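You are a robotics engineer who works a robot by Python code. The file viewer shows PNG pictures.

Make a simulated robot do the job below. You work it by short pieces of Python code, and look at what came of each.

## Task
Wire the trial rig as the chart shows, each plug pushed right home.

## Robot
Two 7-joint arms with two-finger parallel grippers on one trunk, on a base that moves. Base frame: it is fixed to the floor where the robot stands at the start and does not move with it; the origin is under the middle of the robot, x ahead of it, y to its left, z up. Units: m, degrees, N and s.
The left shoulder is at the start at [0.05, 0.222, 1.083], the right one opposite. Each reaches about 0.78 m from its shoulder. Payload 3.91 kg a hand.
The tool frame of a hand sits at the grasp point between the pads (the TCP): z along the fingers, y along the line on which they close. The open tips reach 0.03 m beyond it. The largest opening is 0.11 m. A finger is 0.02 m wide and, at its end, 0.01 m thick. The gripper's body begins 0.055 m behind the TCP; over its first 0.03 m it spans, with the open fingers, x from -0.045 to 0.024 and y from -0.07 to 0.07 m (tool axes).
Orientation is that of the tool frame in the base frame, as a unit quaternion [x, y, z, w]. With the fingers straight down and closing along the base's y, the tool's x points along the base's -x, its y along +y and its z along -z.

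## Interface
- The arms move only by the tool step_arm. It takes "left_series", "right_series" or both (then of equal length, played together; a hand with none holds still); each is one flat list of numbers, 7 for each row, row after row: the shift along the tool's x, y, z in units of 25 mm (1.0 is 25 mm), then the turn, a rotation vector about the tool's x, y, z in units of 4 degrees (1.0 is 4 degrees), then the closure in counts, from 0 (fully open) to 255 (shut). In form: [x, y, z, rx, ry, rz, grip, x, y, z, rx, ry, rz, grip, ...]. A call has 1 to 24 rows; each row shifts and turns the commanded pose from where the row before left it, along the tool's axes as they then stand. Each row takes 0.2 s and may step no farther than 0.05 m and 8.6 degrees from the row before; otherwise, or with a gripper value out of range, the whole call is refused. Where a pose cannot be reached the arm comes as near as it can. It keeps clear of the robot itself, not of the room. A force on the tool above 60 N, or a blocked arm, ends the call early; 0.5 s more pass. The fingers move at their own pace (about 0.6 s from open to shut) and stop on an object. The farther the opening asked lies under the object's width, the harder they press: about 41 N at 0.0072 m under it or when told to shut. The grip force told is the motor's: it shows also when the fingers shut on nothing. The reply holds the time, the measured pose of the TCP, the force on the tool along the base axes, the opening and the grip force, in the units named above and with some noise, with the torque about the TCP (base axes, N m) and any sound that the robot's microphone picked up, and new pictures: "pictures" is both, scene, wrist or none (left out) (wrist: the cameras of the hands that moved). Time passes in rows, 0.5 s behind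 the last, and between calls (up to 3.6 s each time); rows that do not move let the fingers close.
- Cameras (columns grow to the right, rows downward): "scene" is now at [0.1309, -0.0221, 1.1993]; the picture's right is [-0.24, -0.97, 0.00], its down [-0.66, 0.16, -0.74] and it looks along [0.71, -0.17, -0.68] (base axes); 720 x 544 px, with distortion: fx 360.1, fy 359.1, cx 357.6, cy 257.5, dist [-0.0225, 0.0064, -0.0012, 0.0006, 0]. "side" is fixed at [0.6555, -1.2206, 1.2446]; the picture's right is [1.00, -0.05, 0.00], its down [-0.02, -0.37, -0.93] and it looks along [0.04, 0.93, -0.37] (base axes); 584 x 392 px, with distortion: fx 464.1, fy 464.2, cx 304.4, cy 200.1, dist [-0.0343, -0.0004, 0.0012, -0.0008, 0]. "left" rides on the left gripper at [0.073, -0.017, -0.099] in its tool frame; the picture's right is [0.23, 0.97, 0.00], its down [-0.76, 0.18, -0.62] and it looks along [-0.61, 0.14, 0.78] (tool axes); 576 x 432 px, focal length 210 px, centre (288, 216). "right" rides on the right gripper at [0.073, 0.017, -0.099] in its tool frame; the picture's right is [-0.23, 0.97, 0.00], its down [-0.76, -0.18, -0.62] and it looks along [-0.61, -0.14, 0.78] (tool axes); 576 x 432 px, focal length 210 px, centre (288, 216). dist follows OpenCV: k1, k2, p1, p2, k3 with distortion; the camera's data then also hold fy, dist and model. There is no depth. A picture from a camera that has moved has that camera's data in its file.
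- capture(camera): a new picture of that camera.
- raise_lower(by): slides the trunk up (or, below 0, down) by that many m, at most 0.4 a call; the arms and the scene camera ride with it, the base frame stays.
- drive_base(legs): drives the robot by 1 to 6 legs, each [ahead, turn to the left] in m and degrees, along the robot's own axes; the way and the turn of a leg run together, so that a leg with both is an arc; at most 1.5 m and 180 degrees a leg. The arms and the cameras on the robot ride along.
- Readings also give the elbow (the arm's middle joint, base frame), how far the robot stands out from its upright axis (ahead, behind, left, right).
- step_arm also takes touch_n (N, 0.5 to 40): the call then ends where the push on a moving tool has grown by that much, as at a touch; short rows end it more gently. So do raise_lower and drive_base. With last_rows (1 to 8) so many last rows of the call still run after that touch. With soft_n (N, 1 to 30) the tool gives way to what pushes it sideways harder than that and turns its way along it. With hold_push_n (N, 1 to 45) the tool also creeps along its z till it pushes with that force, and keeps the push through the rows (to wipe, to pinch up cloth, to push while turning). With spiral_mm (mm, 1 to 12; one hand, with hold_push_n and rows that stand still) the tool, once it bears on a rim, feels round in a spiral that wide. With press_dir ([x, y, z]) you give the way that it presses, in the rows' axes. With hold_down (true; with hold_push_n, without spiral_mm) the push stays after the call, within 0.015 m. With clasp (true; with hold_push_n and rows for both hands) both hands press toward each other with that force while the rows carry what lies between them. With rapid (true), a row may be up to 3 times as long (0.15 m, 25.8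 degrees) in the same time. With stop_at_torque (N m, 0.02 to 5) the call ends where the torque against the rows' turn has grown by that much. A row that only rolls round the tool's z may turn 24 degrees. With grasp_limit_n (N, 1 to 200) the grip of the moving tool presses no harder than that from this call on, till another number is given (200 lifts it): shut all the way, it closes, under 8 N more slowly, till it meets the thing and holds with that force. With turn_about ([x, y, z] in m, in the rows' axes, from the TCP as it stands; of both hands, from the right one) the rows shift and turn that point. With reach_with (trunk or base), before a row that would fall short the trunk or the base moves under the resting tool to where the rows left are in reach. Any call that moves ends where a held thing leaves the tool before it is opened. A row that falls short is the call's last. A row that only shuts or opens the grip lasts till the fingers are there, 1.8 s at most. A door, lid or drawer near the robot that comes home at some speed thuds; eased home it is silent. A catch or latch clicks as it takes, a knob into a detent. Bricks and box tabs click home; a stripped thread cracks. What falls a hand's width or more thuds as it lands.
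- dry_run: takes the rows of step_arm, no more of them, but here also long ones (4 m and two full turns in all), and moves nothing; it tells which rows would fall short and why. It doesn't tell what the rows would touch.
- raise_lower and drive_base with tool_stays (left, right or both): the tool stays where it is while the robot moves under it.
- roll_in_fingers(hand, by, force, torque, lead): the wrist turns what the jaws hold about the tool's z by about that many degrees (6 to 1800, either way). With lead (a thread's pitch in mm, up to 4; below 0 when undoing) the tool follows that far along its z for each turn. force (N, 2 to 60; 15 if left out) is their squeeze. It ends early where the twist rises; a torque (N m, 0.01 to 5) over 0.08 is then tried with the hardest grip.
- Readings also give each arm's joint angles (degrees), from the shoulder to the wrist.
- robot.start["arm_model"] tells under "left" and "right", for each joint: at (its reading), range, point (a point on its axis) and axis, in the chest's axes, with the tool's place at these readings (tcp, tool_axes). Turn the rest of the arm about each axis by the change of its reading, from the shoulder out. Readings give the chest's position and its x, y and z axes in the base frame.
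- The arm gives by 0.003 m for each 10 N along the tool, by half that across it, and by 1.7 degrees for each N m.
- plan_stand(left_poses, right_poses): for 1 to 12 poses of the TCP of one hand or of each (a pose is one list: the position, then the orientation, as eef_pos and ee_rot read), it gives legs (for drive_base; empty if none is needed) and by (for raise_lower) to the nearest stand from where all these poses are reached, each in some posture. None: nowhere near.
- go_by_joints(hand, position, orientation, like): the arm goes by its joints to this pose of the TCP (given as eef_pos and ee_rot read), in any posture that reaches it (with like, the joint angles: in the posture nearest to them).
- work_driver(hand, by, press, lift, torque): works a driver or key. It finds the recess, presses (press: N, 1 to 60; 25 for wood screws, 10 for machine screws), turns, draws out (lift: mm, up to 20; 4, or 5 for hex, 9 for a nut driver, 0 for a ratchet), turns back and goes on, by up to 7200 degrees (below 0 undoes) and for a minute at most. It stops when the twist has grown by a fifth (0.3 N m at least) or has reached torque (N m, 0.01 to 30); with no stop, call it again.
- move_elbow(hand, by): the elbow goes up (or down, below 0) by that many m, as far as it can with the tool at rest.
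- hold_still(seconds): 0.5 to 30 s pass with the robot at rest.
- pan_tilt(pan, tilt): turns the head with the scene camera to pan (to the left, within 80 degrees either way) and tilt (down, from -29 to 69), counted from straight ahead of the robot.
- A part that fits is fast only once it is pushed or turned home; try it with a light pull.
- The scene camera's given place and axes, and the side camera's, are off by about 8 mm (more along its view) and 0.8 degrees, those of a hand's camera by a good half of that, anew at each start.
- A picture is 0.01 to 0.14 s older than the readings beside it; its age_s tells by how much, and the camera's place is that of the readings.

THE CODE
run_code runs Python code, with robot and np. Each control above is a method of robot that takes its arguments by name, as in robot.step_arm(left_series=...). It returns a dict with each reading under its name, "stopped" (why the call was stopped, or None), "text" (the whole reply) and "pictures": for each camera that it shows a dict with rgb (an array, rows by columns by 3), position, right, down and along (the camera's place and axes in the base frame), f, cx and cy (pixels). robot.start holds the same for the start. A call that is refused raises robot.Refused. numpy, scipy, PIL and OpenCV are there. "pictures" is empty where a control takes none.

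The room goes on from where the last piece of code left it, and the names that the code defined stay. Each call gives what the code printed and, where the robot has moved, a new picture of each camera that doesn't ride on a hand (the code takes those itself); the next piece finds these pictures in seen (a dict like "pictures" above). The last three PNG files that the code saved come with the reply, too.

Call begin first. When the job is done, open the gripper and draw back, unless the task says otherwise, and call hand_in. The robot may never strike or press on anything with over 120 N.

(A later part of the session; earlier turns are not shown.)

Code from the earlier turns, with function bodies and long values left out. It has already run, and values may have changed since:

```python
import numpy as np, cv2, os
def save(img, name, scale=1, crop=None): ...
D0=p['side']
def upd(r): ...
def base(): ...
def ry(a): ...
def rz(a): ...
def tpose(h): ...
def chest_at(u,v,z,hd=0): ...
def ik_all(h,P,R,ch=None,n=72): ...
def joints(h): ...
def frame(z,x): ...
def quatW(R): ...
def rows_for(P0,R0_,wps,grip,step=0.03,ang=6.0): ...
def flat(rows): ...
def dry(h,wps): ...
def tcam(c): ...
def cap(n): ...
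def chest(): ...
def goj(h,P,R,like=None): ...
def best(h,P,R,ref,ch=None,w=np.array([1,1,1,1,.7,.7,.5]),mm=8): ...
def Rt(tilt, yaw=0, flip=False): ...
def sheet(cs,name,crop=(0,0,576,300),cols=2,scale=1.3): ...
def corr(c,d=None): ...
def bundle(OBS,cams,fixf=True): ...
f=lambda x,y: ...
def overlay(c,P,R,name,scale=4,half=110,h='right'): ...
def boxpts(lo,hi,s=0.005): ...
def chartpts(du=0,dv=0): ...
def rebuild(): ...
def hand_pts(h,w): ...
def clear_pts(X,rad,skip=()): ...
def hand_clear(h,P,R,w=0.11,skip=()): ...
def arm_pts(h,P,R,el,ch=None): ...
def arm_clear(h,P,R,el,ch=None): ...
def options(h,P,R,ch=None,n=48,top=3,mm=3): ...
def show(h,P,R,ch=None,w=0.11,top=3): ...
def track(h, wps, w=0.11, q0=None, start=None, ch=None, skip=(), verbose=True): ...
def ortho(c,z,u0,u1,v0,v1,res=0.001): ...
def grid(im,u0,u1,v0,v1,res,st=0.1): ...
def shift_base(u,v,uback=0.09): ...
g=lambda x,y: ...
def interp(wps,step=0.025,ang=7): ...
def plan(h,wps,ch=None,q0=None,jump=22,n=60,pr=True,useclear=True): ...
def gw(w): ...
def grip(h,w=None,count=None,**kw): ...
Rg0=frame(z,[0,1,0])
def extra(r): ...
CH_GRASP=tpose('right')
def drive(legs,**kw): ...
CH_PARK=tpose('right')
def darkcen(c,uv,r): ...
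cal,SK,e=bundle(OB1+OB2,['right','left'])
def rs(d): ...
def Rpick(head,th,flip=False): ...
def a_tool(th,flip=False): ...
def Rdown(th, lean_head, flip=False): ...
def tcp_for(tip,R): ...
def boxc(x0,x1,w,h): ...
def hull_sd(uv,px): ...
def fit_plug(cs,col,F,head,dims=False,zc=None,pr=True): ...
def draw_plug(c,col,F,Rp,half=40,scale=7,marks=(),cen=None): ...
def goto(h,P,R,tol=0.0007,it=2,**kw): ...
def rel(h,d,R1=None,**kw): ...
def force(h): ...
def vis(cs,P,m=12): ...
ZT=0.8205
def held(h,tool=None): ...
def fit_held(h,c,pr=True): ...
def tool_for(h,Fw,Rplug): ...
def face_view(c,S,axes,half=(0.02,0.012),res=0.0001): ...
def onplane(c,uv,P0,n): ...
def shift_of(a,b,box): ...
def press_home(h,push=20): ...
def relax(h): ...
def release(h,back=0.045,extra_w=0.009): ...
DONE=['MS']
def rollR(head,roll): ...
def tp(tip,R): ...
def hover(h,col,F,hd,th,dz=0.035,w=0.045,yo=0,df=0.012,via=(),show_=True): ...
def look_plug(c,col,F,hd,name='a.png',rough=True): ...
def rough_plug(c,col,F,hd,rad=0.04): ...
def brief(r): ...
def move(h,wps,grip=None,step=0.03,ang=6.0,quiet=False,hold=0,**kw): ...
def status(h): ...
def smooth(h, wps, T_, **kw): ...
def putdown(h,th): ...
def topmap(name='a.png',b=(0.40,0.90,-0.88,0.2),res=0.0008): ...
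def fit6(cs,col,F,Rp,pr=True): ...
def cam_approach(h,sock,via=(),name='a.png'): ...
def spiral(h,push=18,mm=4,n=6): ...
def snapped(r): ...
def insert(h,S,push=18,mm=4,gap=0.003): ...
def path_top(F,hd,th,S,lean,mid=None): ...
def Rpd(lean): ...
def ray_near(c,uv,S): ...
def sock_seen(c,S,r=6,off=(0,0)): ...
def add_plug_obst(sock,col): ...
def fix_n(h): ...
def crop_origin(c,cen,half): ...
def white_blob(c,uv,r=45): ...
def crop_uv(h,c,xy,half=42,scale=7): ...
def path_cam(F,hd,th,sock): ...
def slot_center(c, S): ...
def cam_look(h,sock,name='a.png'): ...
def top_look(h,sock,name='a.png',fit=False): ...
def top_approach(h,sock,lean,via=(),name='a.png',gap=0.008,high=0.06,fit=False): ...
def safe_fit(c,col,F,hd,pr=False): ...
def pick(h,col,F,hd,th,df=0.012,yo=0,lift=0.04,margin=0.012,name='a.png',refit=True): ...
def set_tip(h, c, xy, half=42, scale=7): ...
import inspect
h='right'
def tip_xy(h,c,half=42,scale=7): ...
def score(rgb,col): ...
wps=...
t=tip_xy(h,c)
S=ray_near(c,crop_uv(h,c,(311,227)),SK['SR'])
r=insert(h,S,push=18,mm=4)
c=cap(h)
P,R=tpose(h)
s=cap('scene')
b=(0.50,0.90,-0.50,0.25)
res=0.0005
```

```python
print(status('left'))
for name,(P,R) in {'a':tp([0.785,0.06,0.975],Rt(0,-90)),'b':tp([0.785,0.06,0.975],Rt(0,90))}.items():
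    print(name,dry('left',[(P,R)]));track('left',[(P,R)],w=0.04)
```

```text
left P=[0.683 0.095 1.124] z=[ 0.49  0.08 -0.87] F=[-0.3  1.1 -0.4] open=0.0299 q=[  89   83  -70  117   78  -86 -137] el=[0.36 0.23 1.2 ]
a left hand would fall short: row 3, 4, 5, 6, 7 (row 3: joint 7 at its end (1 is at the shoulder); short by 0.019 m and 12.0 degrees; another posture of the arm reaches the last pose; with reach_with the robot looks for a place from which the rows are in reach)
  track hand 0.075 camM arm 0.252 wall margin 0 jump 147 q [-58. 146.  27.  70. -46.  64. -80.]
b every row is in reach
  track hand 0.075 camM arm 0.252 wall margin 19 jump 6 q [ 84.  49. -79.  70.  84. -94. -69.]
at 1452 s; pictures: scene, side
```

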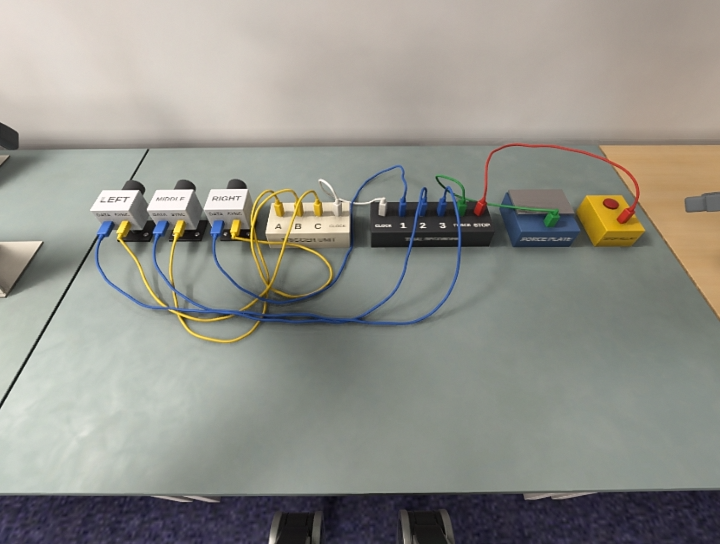

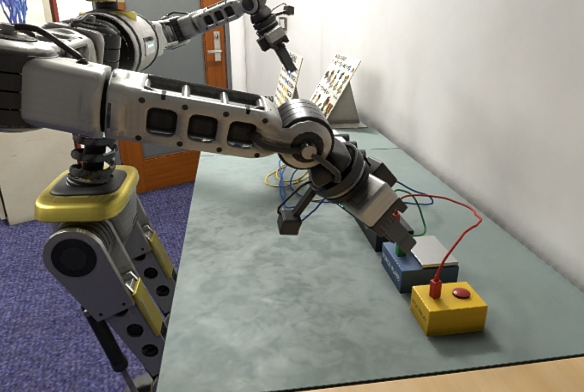

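```python
ims=[]
for v in (0.08,-0.03):
    w_=[tp([0.772,v,0.945],Rt(0,90))]
    tr=track('left',w_,w=0.09);assert tr[0][0]>0.02 and dry('left',w_).startswith('every')
    move('left',w_,grip=gw(0.09),step=0.02,hold=2)
    c=cap('left');ims.append(c)
save(ims[0],'a.png',2.5);save(ims[1],'b.png',2.5)
```

```text
track hand 0.045 camL arm 0.265 wall margin 22 jump 6 q [ 80.  52. -79.  72.  83. -91. -71.]
left P=[0.771 0.079 0.973] z=[-0.  0. -1.] F=[-0.4 -1.   0.4] open=0.0904 q=[ 77  52 -75  72  81 -92 -71] el=[0.49 0.15 1.15]
  track hand 0.043 camM arm 0.250 table margin 18 jump 3 q [ 73.  42. -68.  80.  76. -97. -55.]
left P=[ 0.774 -0.028  0.977] z=[-0. -0. -1.] F=[-1.1  0.1  0.6] open=0.0904 q=[ 77  42 -73  79  79 -96 -55] el=[0.53 0.12 1.14]
at 1457 s; pictures: scene, side, a.png, b.png
```

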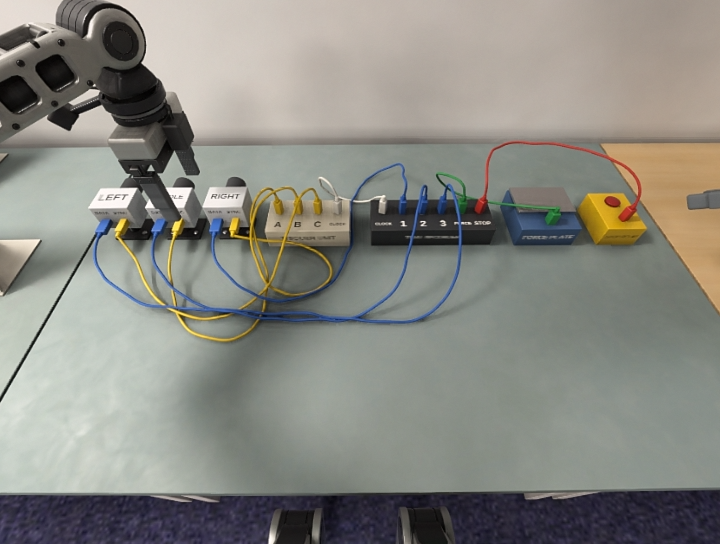

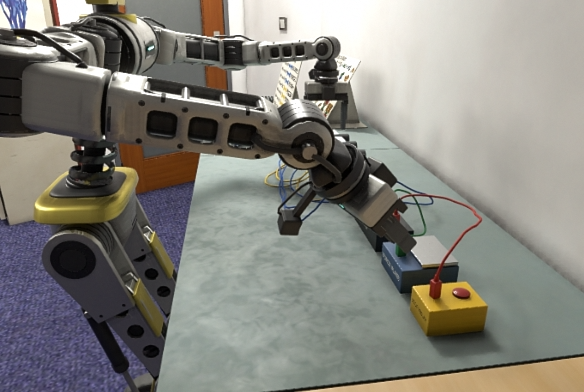

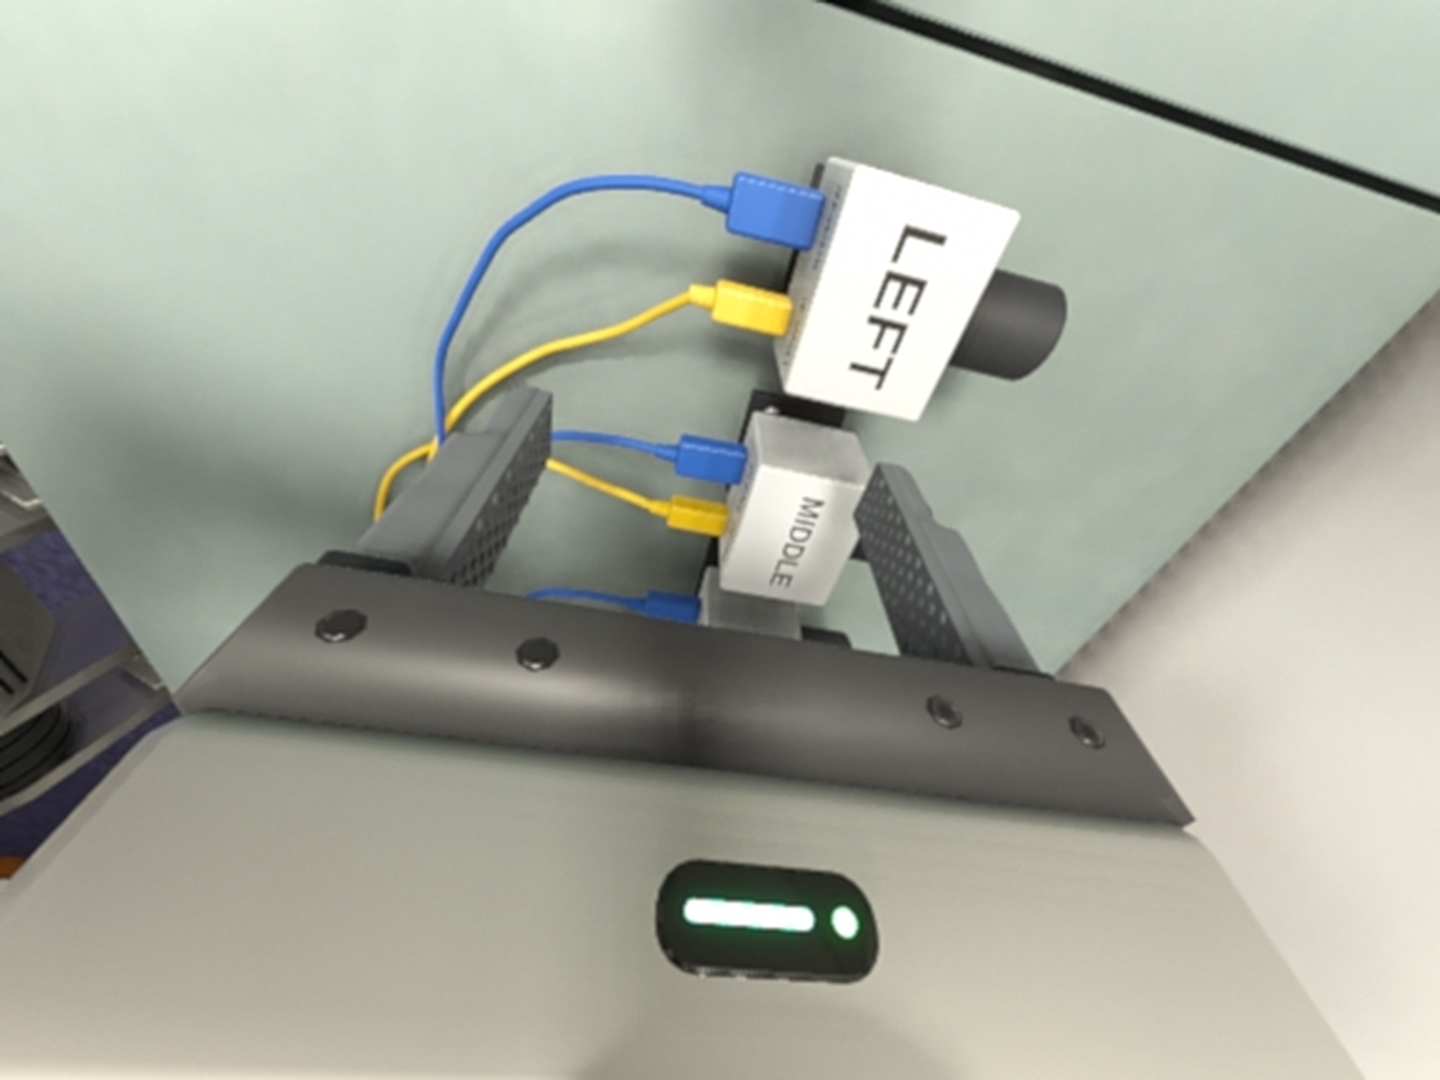

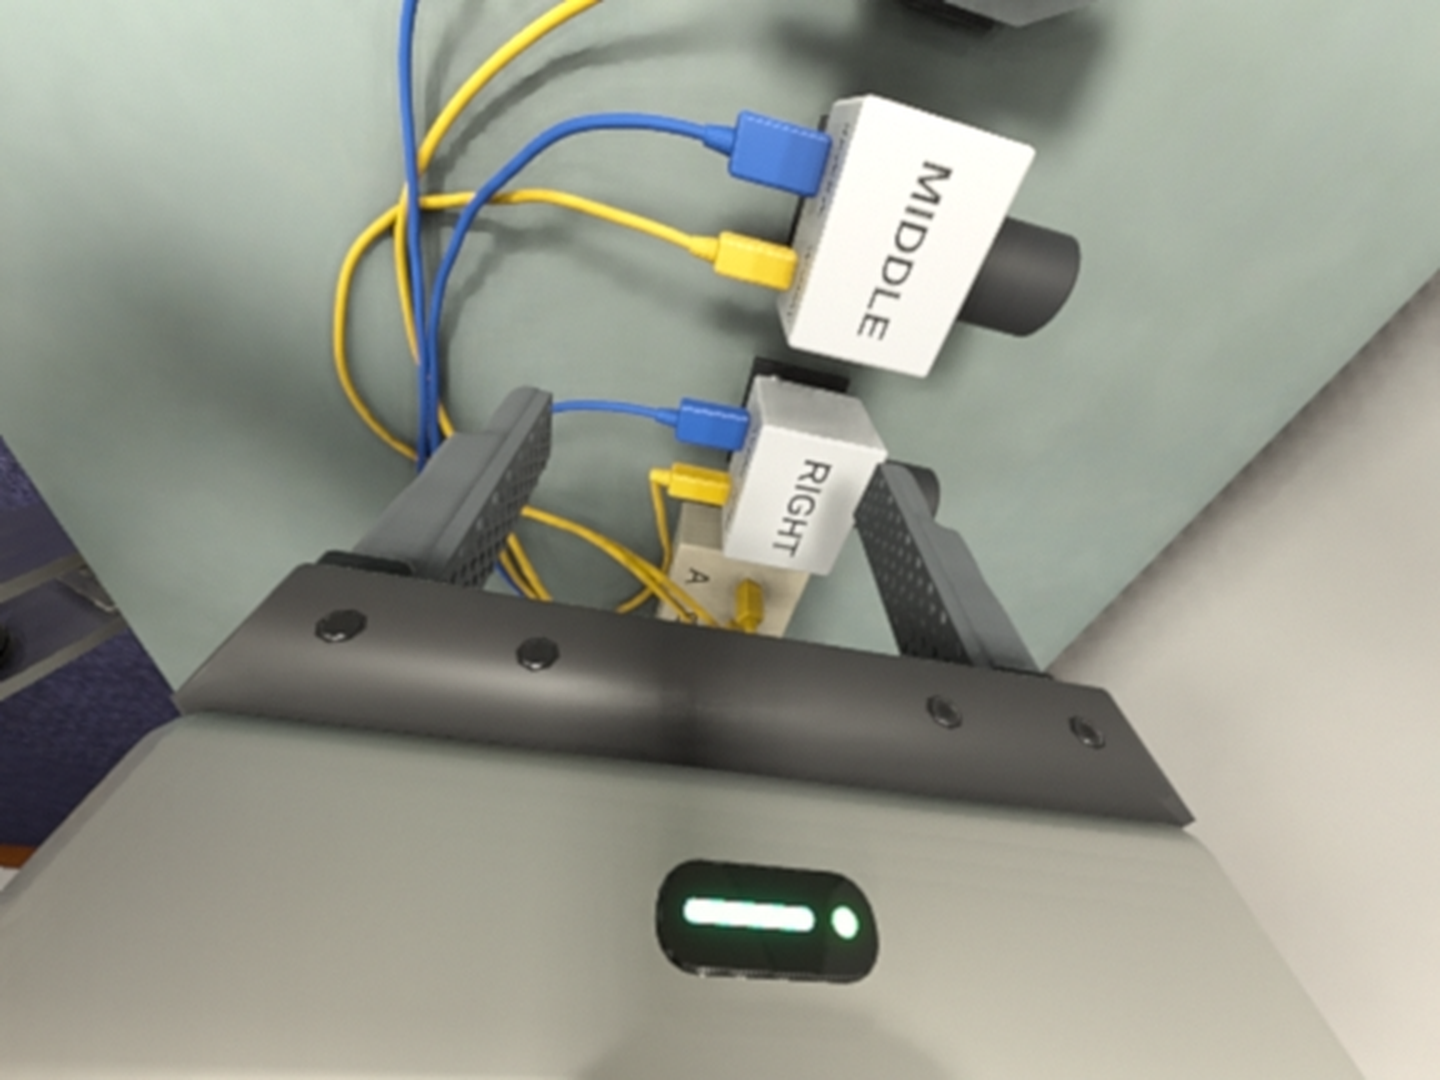

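```python
L='left';Rs=Rt(0,180)
w_=[tp([0.62,-0.05,1.0],Rt(0,135)),tp([0.56,-0.085,0.90],Rs),tp([0.56,-0.085,ZT+0.012],Rs)]
w2=[tp([0.56,-0.085,ZT+0.001],Rs),tp([0.70,-0.085,ZT+0.001],Rs)]
tr=track(L,w_+w2,w=0.05);t_=dry(L,w_+w2);print(t_);assert tr and t_.startswith('every')
print(hand_clear(L,*w2[1],0.05,('table',)))
move(L,w_,grip=gw(0.05),step=0.02,hold=2)
r=rel(L,[0,0,-0.018],step=0.001,touch_n=4.5);P,R=tpose(L);print(P+R@[0,0,0.03],force(L))
rel(L,[0,0,0.0008+max(0,force(L)[2])*0.0003],hold=2)
r=rel(L,[0.075,0,0],step=0.005,touch_n=5,hold=2);print(status(L))
s=cap('scene');save(s,'a.png',2)
```

```text
track hand 0.001 table arm 0.165 table margin 10 jump 8 q [ 55.  42. -69.  94.  64. -88.  48.]
every row is in reach
(0.03254743423307916, 'pRSY')
left P=[ 0.561 -0.085  0.861] z=[ 0. -0. -1.] F=[0.1 0.1 0.6] open=0.0504 q=[ 55  58 -81 128  62 -84  69] el=[0.44 0.17 1.09]
  ! stopped in row 13 (left hand): touch []
[ 0.5596 -0.0857  0.8206] [-0.3861  0.1446  0.2   ]
left P=[ 0.635 -0.085  0.851] z=[ 0. -0. -1.] F=[-0.1 -0.3 -0.2] open=0.0504 q=[ 58  51 -79 111  66 -84  60] el=[0.47 0.15 1.08]
at 1470 s; pictures: scene, side, a.png
```

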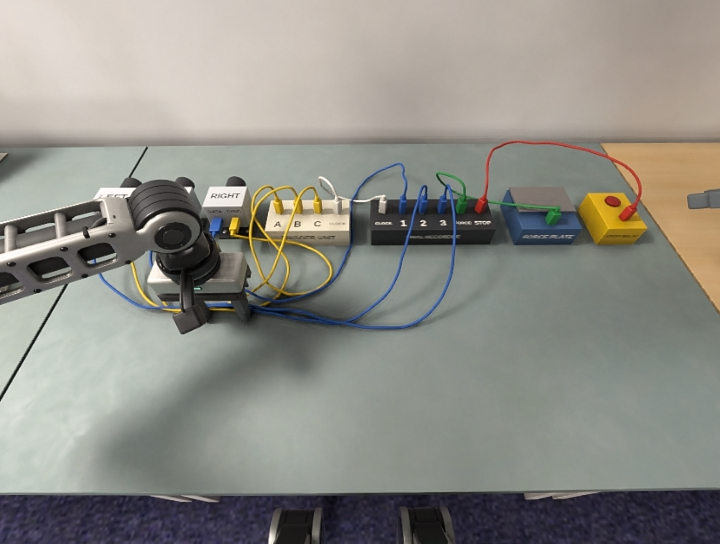

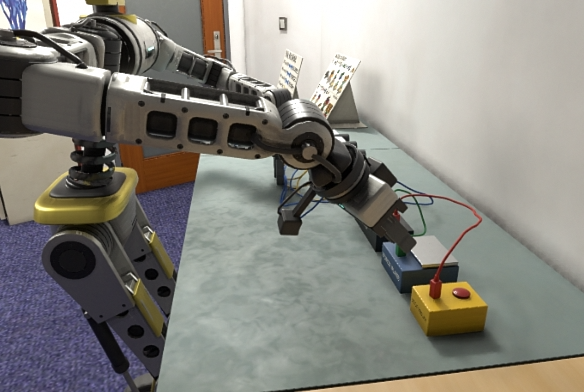

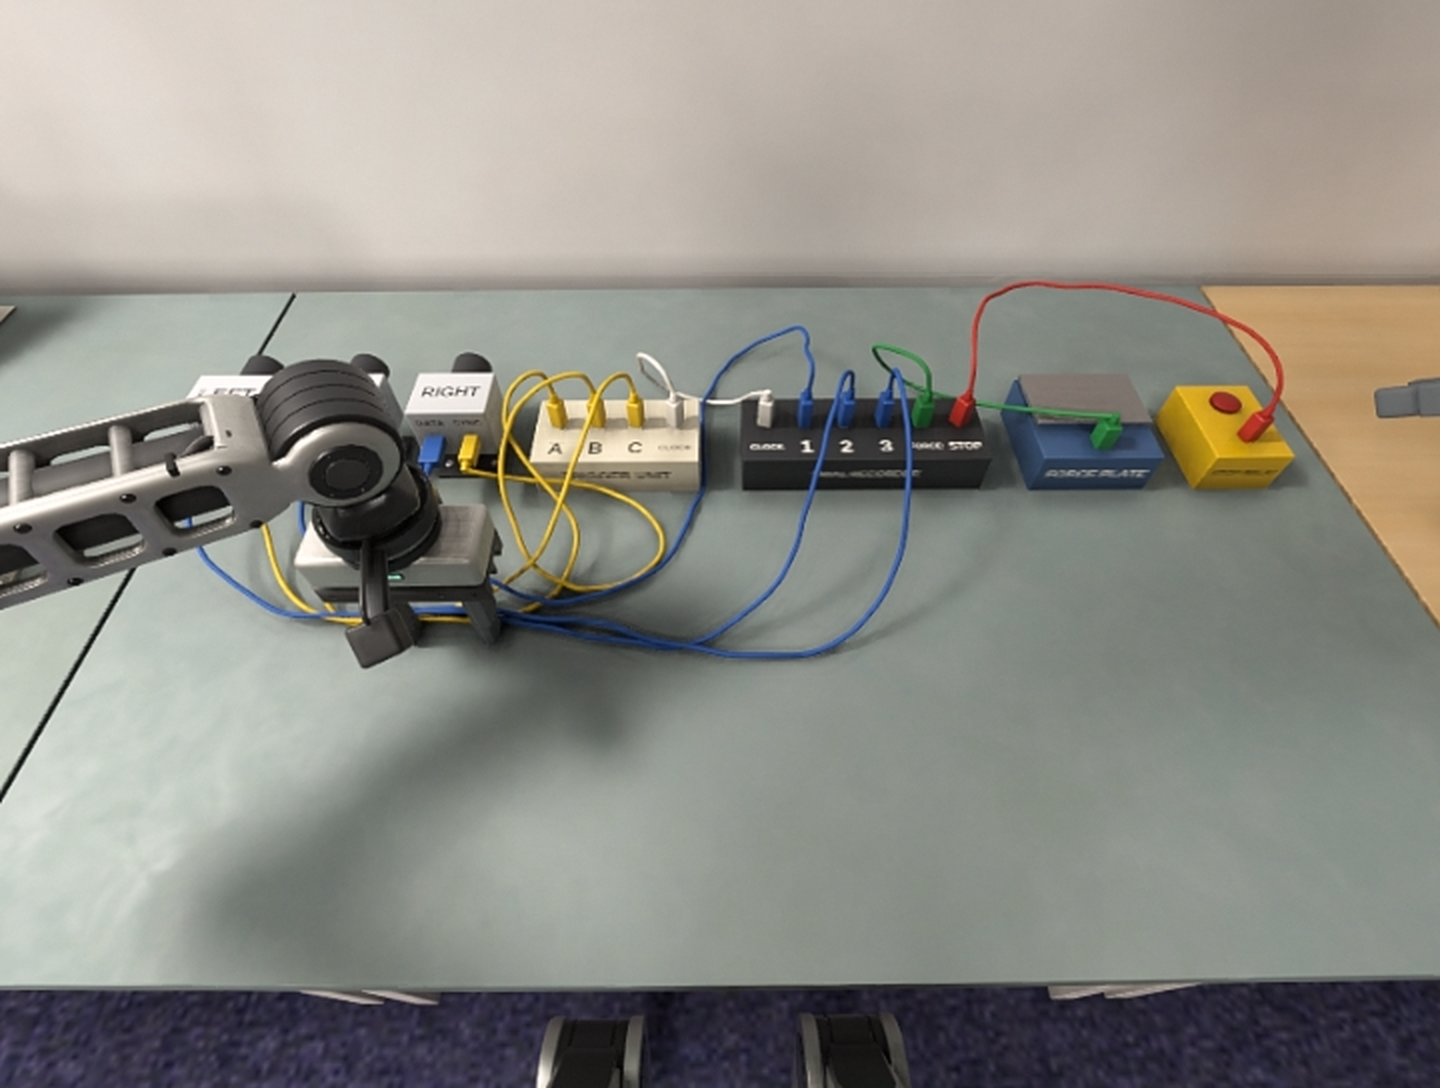

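```python
r=rel(L,[0.065,0,0],step=0.005,touch_n=5,hold=2);upd(robot.hold_still(seconds=3));print(status(L))
s1=cap('scene');save(s1,'a.png',2)
rel(L,[-0.14,0,0.002],step=0.01,hold=2)
move(L,[tp([0.58,0.05,1.0],Rs)],step=0.02,hold=2)
s=cap('scene');b=(0.50,0.90,-0.50,0.25);res=0.0005
save(grid(ortho(s,ZT+0.003,*b,res),*b,res,0.05),'b.png')
```

```text
left P=[ 0.702 -0.086  0.851] z=[ 0. -0. -1.] F=[-2.7 -0.9  2.5] open=0.0501 q=[ 61  43 -77  94  68 -84  50] el=[0.5  0.12 1.08]
left P=[0.582 0.053 1.03 ] z=[ 0. -0. -1.] F=[-0.3 -0.5 -1. ] open=0.0504 q=[ 69  83 -61 125  93 -98  42] el=[0.35 0.23 1.18]
at 1482 s; pictures: scene, side, a.png, b.png
```

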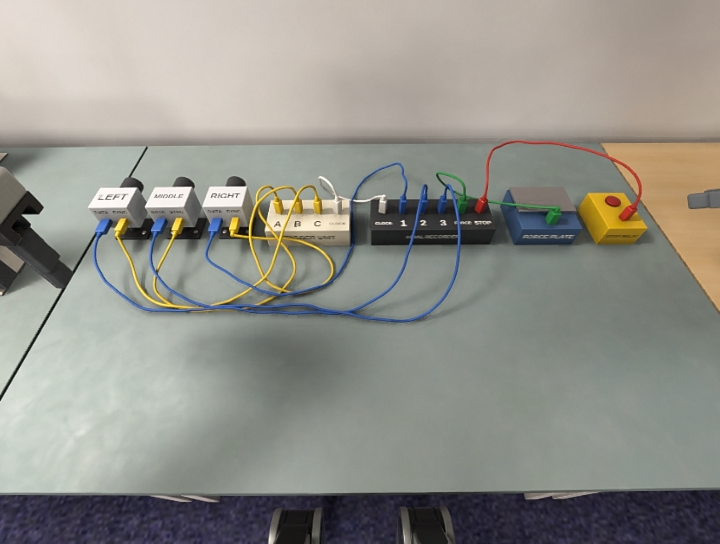

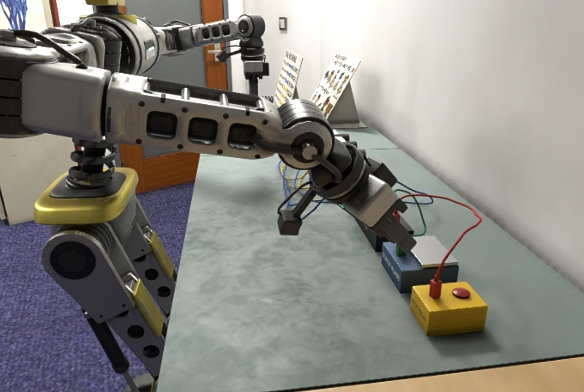

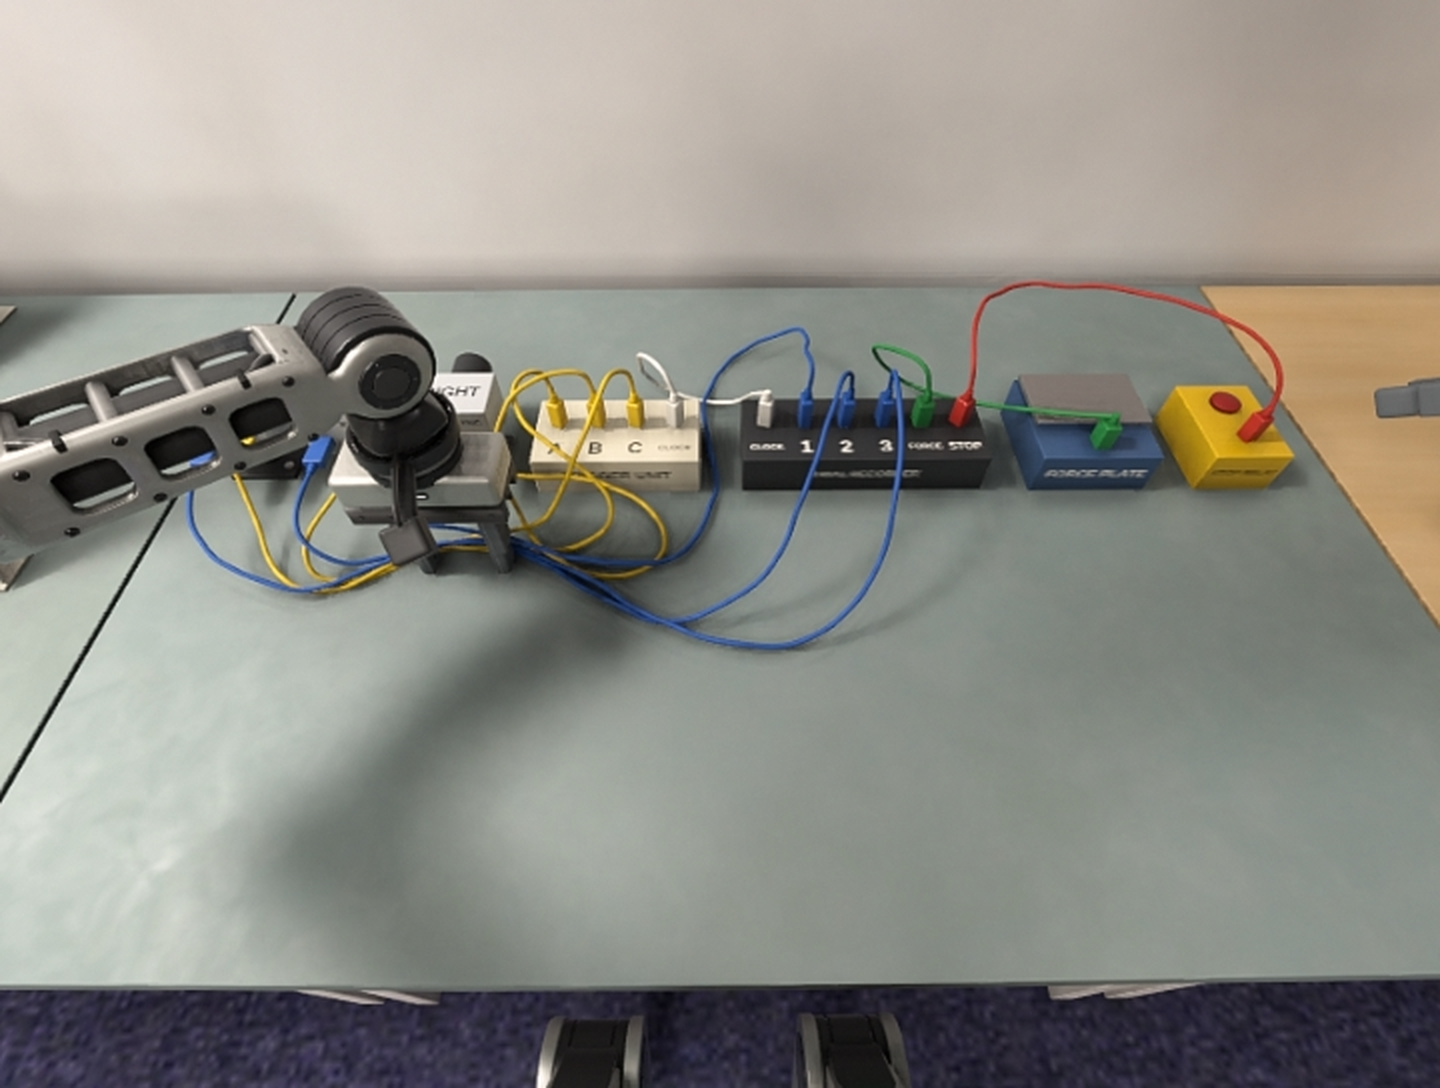

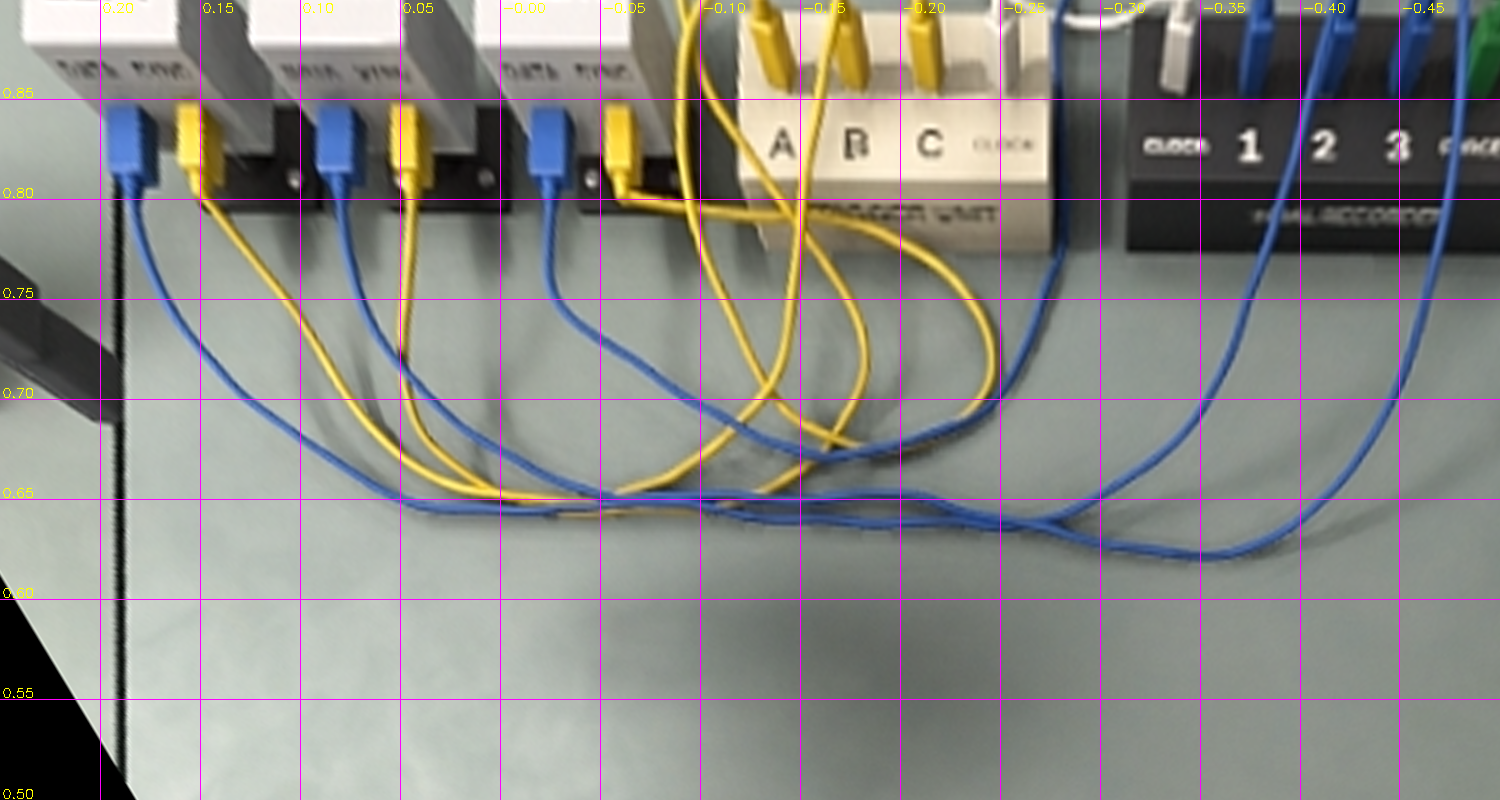

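```python
def sweep(v,u0,u1,w=0.08):
    w_=[tp([u0,v,0.92],Rs),tp([u0,v,ZT+0.012],Rs)];w2=[tp([u0,v,ZT+0.002],Rs),tp([u1,v,ZT+0.002],Rs)]
    tr=track(L,w_+w2,w=w);t_=dry(L,w_+w2);hc=hand_clear(L,*w2[1],w,('table',));print(t_,hc)
    assert tr and t_.startswith('every') and hc[0]>0.012
    move(L,w_,grip=gw(w),step=0.02,hold=2,quiet=True)
    rel(L,[0,0,-0.018],step=0.001,touch_n=4.5)
    rel(L,[0,0,0.0018+max(0,force(L)[2])*0.0003],hold=2)
    upd(robot.hold_still(seconds=3));f0=force(L)
    rel(L,[0.69-u0,0,0],step=0.005,touch_n=5,hold=2);upd(robot.hold_still(seconds=3));f1=force(L)
    rel(L,[u1-0.69,0,0],step=0.005,touch_n=5,hold=2);upd(robot.hold_still(seconds=3));f2=force(L);print(status(L))
    print('push back at 0.70:',(f1-f0).round(2),' at end:',(f2-f0).round(2))
    rel(L,[u0-u1,0,0.002],step=0.01,hold=1);rel(L,[0,0,0.09],step=0.02)
sweep(0.055,0.60,0.72)
sweep(-0.21,0.60,0.725)
move(L,[tp([0.58,0.05,1.0],Rs)],step=0.02,hold=2)
s=cap('scene');save(grid(ortho(s,ZT+0.003,*b,res),*b,res,0.05),'b.png')
```

```text
track hand 0.002 table arm 0.121 camM margin 18 jump 9 q [ 44.  50. -49.  84.  63. -90.  23.]
every row is in reach (0.024089123843759663, 'pMS')
  ! stopped in row 15 (left hand): touch []
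left P=[0.718 0.051 0.851] z=[-0.  0. -1.] F=[-0.9  0.6  0.3] open=0.0802 q=[ 58  55 -72  84  73 -80  27] el=[0.46 0.16 1.1 ]
push back at 0.70: [-0.44 -0.35  0.  ]  at end: [-0.14  0.52  0.3 ]
  track hand 0.002 table arm 0.153 table margin 14 jump 5 q [ 61.  21. -76.  81.  63. -89.  57.]
every row is in reach (0.04000047024738083, 'trig')
  ! stopped in row 13 (left hand): touch []
left P=[ 0.73  -0.209  0.855] z=[ 0. -0. -1.] F=[-0.  -0.3  0.7] open=0.0801 q=[ 63  21 -77  80  65 -88  57] el=[0.55 0.02 1.06]
push back at 0.70: [0.18 0.68 1.7 ]  at end: [0.22 0.18 1.3 ]
left P=[0.582 0.053 1.03 ] z=[ 0. -0. -1.] F=[ 0.6 -0.2  0.2] open=0.0802 q=[ 64  82 -56 124  92 -99  41] el=[0.35 0.23 1.17]
at 1540 s; pictures: scene, side, b.png
```

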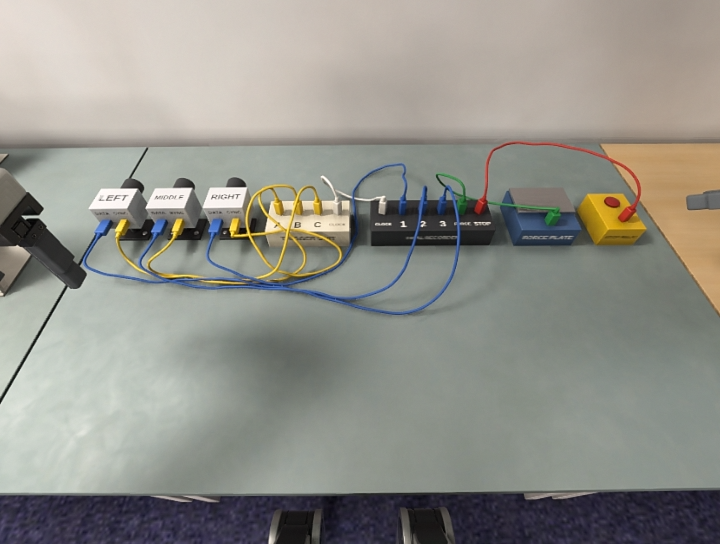

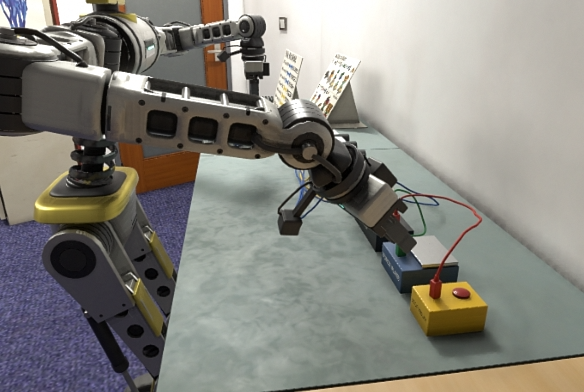

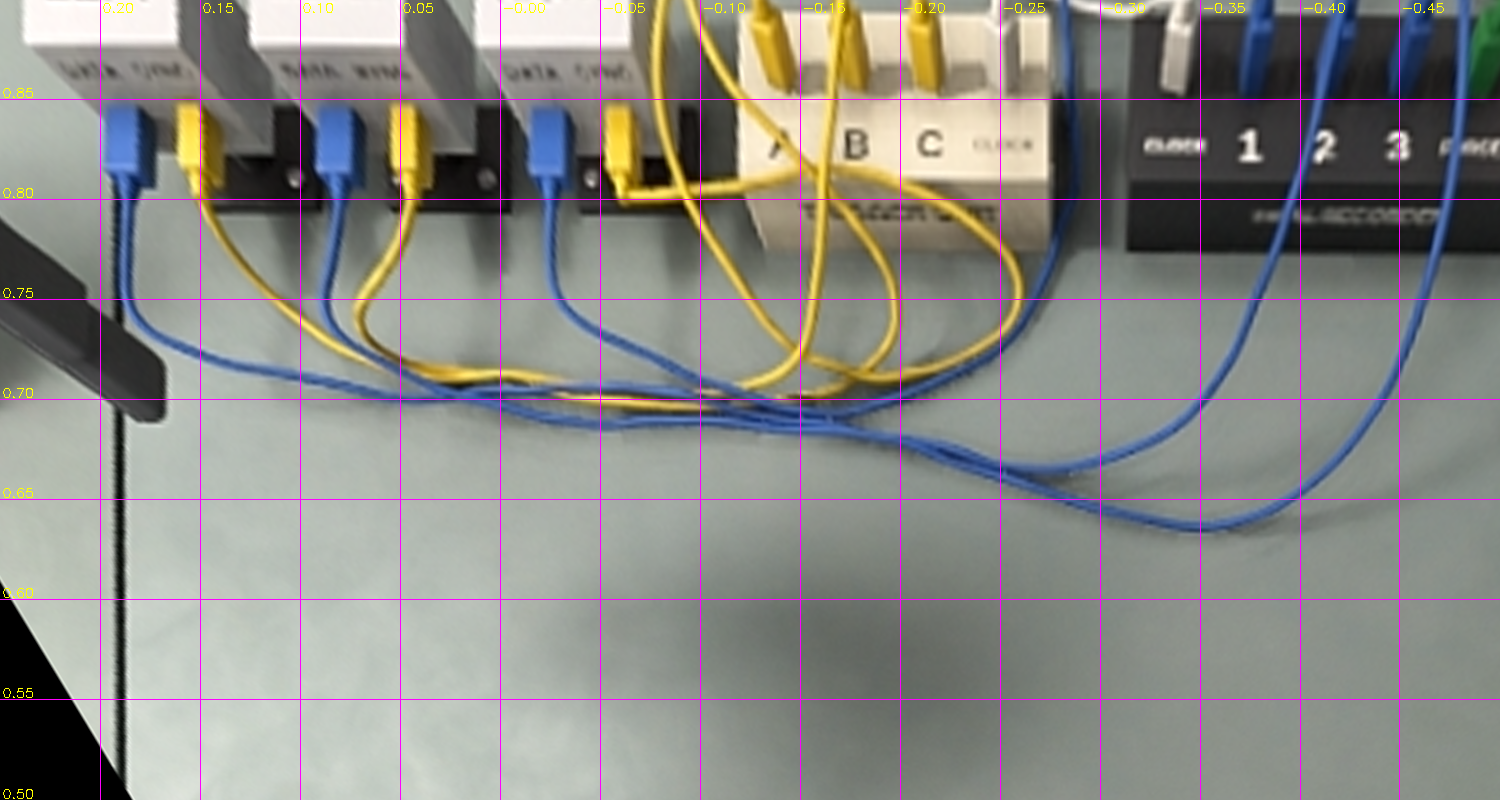

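```python
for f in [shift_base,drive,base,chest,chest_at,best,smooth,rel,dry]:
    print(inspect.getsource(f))
print(CH_GRASP,CH_PARK,Rg0,base(),chest())
print(status('left'),status('right'))
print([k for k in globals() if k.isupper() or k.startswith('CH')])
```

```text
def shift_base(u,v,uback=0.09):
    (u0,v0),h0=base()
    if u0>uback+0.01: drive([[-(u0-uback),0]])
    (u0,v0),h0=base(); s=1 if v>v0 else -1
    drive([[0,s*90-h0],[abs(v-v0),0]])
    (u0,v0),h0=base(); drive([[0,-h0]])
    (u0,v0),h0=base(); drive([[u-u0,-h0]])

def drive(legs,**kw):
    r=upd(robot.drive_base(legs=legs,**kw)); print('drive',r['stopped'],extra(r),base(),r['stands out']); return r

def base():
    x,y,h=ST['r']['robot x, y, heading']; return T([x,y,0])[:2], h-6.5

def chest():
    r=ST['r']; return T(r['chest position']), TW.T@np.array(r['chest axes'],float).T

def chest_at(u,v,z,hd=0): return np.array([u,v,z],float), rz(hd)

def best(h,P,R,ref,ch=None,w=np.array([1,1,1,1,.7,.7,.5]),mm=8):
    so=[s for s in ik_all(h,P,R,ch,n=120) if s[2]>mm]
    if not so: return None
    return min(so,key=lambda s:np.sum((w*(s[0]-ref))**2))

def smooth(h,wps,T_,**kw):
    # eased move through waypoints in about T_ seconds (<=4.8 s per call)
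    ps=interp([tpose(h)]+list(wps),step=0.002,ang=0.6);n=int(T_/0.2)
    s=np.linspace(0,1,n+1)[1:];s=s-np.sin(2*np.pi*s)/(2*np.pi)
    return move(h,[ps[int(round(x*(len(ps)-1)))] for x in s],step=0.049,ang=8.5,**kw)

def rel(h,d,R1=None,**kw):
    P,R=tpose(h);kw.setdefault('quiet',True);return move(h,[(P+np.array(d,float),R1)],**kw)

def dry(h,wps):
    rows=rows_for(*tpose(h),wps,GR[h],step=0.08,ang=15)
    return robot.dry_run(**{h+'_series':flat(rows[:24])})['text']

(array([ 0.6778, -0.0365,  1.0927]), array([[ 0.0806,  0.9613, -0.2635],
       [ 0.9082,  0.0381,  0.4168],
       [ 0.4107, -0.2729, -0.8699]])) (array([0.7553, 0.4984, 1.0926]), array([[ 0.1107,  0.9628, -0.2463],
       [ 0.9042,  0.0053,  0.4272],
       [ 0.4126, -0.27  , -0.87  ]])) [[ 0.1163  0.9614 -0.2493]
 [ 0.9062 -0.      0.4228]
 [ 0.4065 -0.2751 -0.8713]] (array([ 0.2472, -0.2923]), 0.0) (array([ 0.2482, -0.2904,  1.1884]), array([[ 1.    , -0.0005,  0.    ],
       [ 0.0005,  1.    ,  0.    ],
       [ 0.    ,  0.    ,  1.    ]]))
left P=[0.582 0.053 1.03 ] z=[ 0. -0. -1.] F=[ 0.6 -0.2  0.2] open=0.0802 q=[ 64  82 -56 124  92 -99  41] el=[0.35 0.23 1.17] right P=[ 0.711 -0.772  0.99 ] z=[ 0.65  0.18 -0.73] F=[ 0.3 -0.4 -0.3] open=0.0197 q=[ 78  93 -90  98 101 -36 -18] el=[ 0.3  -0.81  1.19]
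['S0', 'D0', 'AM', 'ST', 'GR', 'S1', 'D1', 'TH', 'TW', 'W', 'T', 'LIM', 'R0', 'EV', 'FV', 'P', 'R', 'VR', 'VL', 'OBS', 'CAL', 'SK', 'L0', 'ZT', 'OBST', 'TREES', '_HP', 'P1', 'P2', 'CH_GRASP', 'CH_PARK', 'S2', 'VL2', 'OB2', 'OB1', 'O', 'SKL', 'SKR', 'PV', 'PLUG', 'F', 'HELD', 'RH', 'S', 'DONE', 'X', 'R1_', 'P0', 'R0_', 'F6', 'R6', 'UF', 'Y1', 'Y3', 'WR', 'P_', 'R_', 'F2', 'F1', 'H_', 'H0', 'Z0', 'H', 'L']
at 1540 s; pictures: none, as the robot has not moved
```

```python
h='right'
(bu,bv),bh=base()
wl=[(np.array([bu+0.36,bv+0.30,1.15]),Rt(20,100))]
wr=[(np.array([bu+0.40,bv-0.36,1.10]),Rt(30,170)),(np.array([bu+0.38,bv-0.28,1.16]),Rt(10,150))]
print(dry('left',wl));track('left',wl,w=0.05)
P,R=tpose(h);wr=[(np.array([bu+0.40,bv-0.30,1.16]),R)]
print(dry(h,wr));track(h,wr,w=0.05)
# plans for the chart
def rotb(P,R,a,c0=np.array([0.149,0.087,0])): return c0+rz(a)@(P-c0),rz(a)@R
Pm=np.array([0.60,-0.0365,1.216])
w72=[(CH_PARK[0]-0.085*Rg0[:,2],Rg0),(CH_PARK[0],Rg0),(CH_PARK[0]+[0,0,0.125],Rg0),(np.array([0.62,0.5,1.216]),rz(20)@Rg0),rotb(Pm,Rg0,71)]
w0=[(Pm,Rg0),(np.array([0.595,-0.0365,1.093]),Rg0),(np.array([0.67,-0.0365,1.093]),Rg0),(np.array([0.67,-0.0365,1.093])-0.085*Rg0[:,2],Rg0)]
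p=plan(h,w72,chest_at(0.149,0.087,1.232,71),q0=np.array([106,53,-119,47,-46,70,-29]),useclear=False)
p=plan(h,w72,chest_at(0.149,0.087,1.232,71),useclear=False)
p2=plan(h,w0,chest_at(0.149,0.087,1.232,0),q0=np.array([108,24,-122,61,-34,82,-64]),useclear=False)
p2=plan(h,w0,chest_at(0.149,0.087,1.232,0),useclear=False)
```

```text
every row is in reach
  track hand 0.187 table arm 0.263 table margin 0 jump 11 q [ 129.   57. -108.  115.  106. -113.  -26.]
every row is in reach
  track hand 0.097 pSR arm 0.285 table margin 12 jump 22 q [ 55.  87. -27. 132.  86. -74.  31.]
  plan cost 8.1 margin 16 arm None start [ 114.   54. -116.   43.  -50.   82.  -30.] end [102.  37. -81.  80. -54.  99. -34.]
  plan cost 6.9 margin 16 arm None start [ 114.   54. -116.   43.  -50.   82.  -30.] end [102.  37. -81.  80. -54.  99. -34.]
  broken at 0 [ 0.6    -0.0365  1.216 ]
  plan cost 3.8 margin 19 arm None start [ 121.   35. -110.   80.  -36.   88.  -45.] end [ 109.   25. -111.   49.  -39.   96.  -63.]
at 1540 s; pictures: scene, side
```

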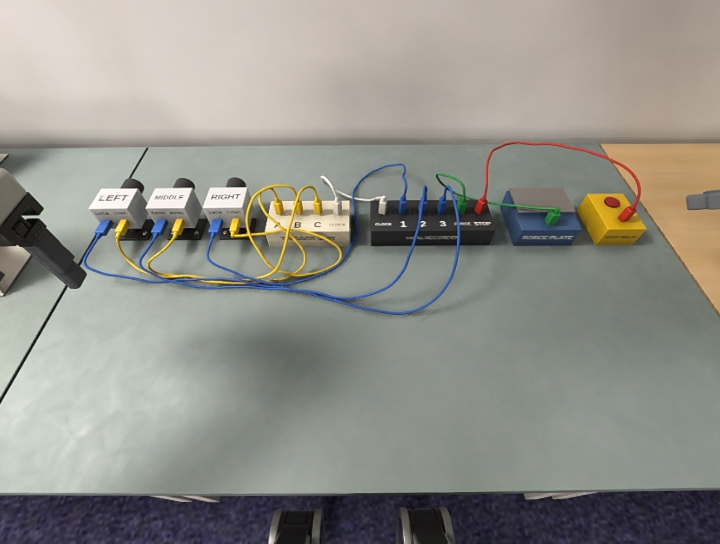

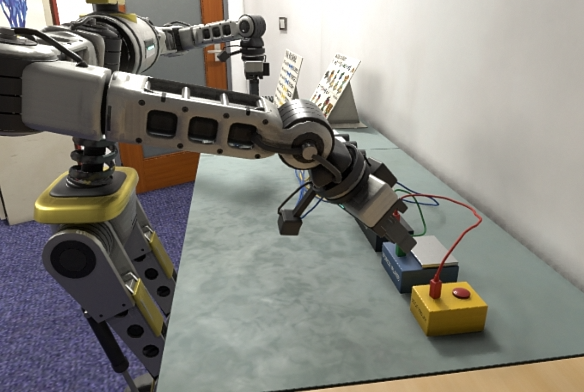

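```python
wl=[(np.array([bu+0.36,bv+0.34,1.13]),Rt(10,110))]
print(dry('left',wl));move('left',wl,grip=gw(0.05),step=0.03)
move(h,wr,step=0.03)
r=upd(robot.raise_lower(by=float(1.232-chest()[0][2])));print(r['stopped'],chest()[0])
drive([[-(bu-0.09),0]])
(bu,bv),bh=base()
Pq=np.array([bu+0.42,bv-0.20,1.24])
b_=best(h,Pq,Rg0,np.array([115,35,-110,80,-36,88,-45]));print(b_)
```

```text
every row is in reach
left P=[0.607 0.047 1.132] z=[-0.06  0.16 -0.99] F=[-1.1  0.9  1.1] open=0.0503 q=[ 112   69  -90  114  102 -114  -25] el=[0.41 0.2  1.24]
right P=[ 0.647 -0.59   1.157] z=[ 0.65  0.18 -0.73] F=[-0.5  0.1  0. ] open=0.0197 q=[ 94  89 -68 132  86 -72  31] el=[ 0.32 -0.81  1.2 ]
None [ 0.2487 -0.291   1.2289]
drive None [] (array([ 0.0901, -0.2896]), 0.20000000000000018) [0.429, 0.293, 0.556, 0.582]
(array([ 124.1558,   48.0947, -106.8291,   85.3485,  -38.9446,   96.8955,  -45.7325]), array([ 0.319 , -0.7203,  1.3434]), np.float64(18.10454161372003))
at 1548 s; pictures: scene, side
```

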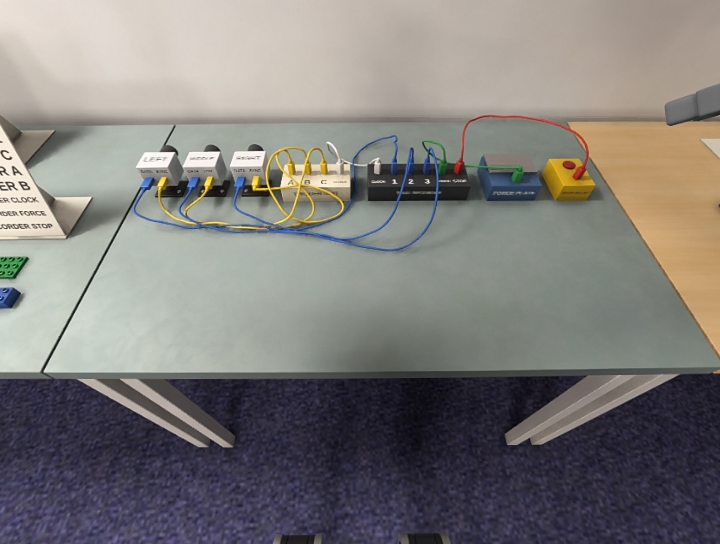

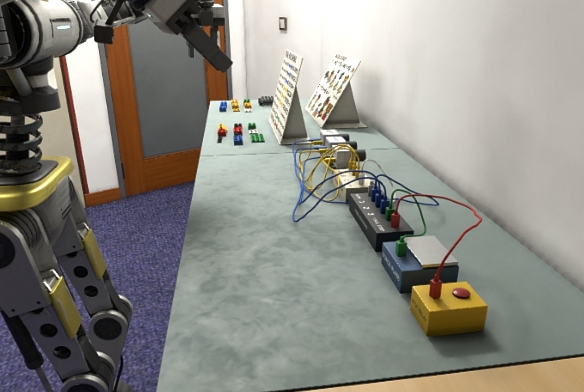

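```python
goj(h,Pq,Rg0,like=b_[0])
(bu,bv),bh=base();d=np.array([0.145,0.087])-[bu,bv];a=np.degrees(np.arctan2(d[1],d[0]))
drive([[0,float(a-bh)]])
drive([[float(np.linalg.norm(d)),0]])
(bu,bv),bh=base();drive([[0,float(71-bh)]])
r=upd(robot.pan_tilt(pan=-30,tilt=35))
s=cap('scene');save(s,'a.png',2);print(status(h),chest()[0])
```

```text
goj None [] right P=[ 0.509 -0.491  1.24 ] z=[-0.25  0.42 -0.87] F=[ 0.3 -0.1  0. ] open=0.0197 q=[ 120   49 -101   86  -42   98  -44] el=[ 0.32 -0.72  1.33]
drive None [] (array([ 0.0883, -0.2911]), 79.8) [0.522, 0.293, 0.556, 0.5]
drive stopped in leg 1: the robot was blocked (the scanner: something stands in the base's way); the commanded pose is now the measured one ["stopped in leg 1: the robot was blocked (the scanner: something stands in the base's way); the commanded pose is now the measured one"] (array([0.1578, 0.0805]), 79.5) [0.522, 0.293, 0.556, 0.5]
drive None [] (array([0.1583, 0.078 ]), 70.7) [0.522, 0.293, 0.556, 0.5]
right P=[0.485 0.411 1.24 ] z=[-0.48 -0.09 -0.87] F=[ 0.9 -0.4 -0.7] open=0.0197 q=[ 120   49 -101   86  -42   98  -44] el=[0.65 0.16 1.33] [0.1588 0.0804 1.2301]
at 1565 s; pictures: scene, side, a.png
```

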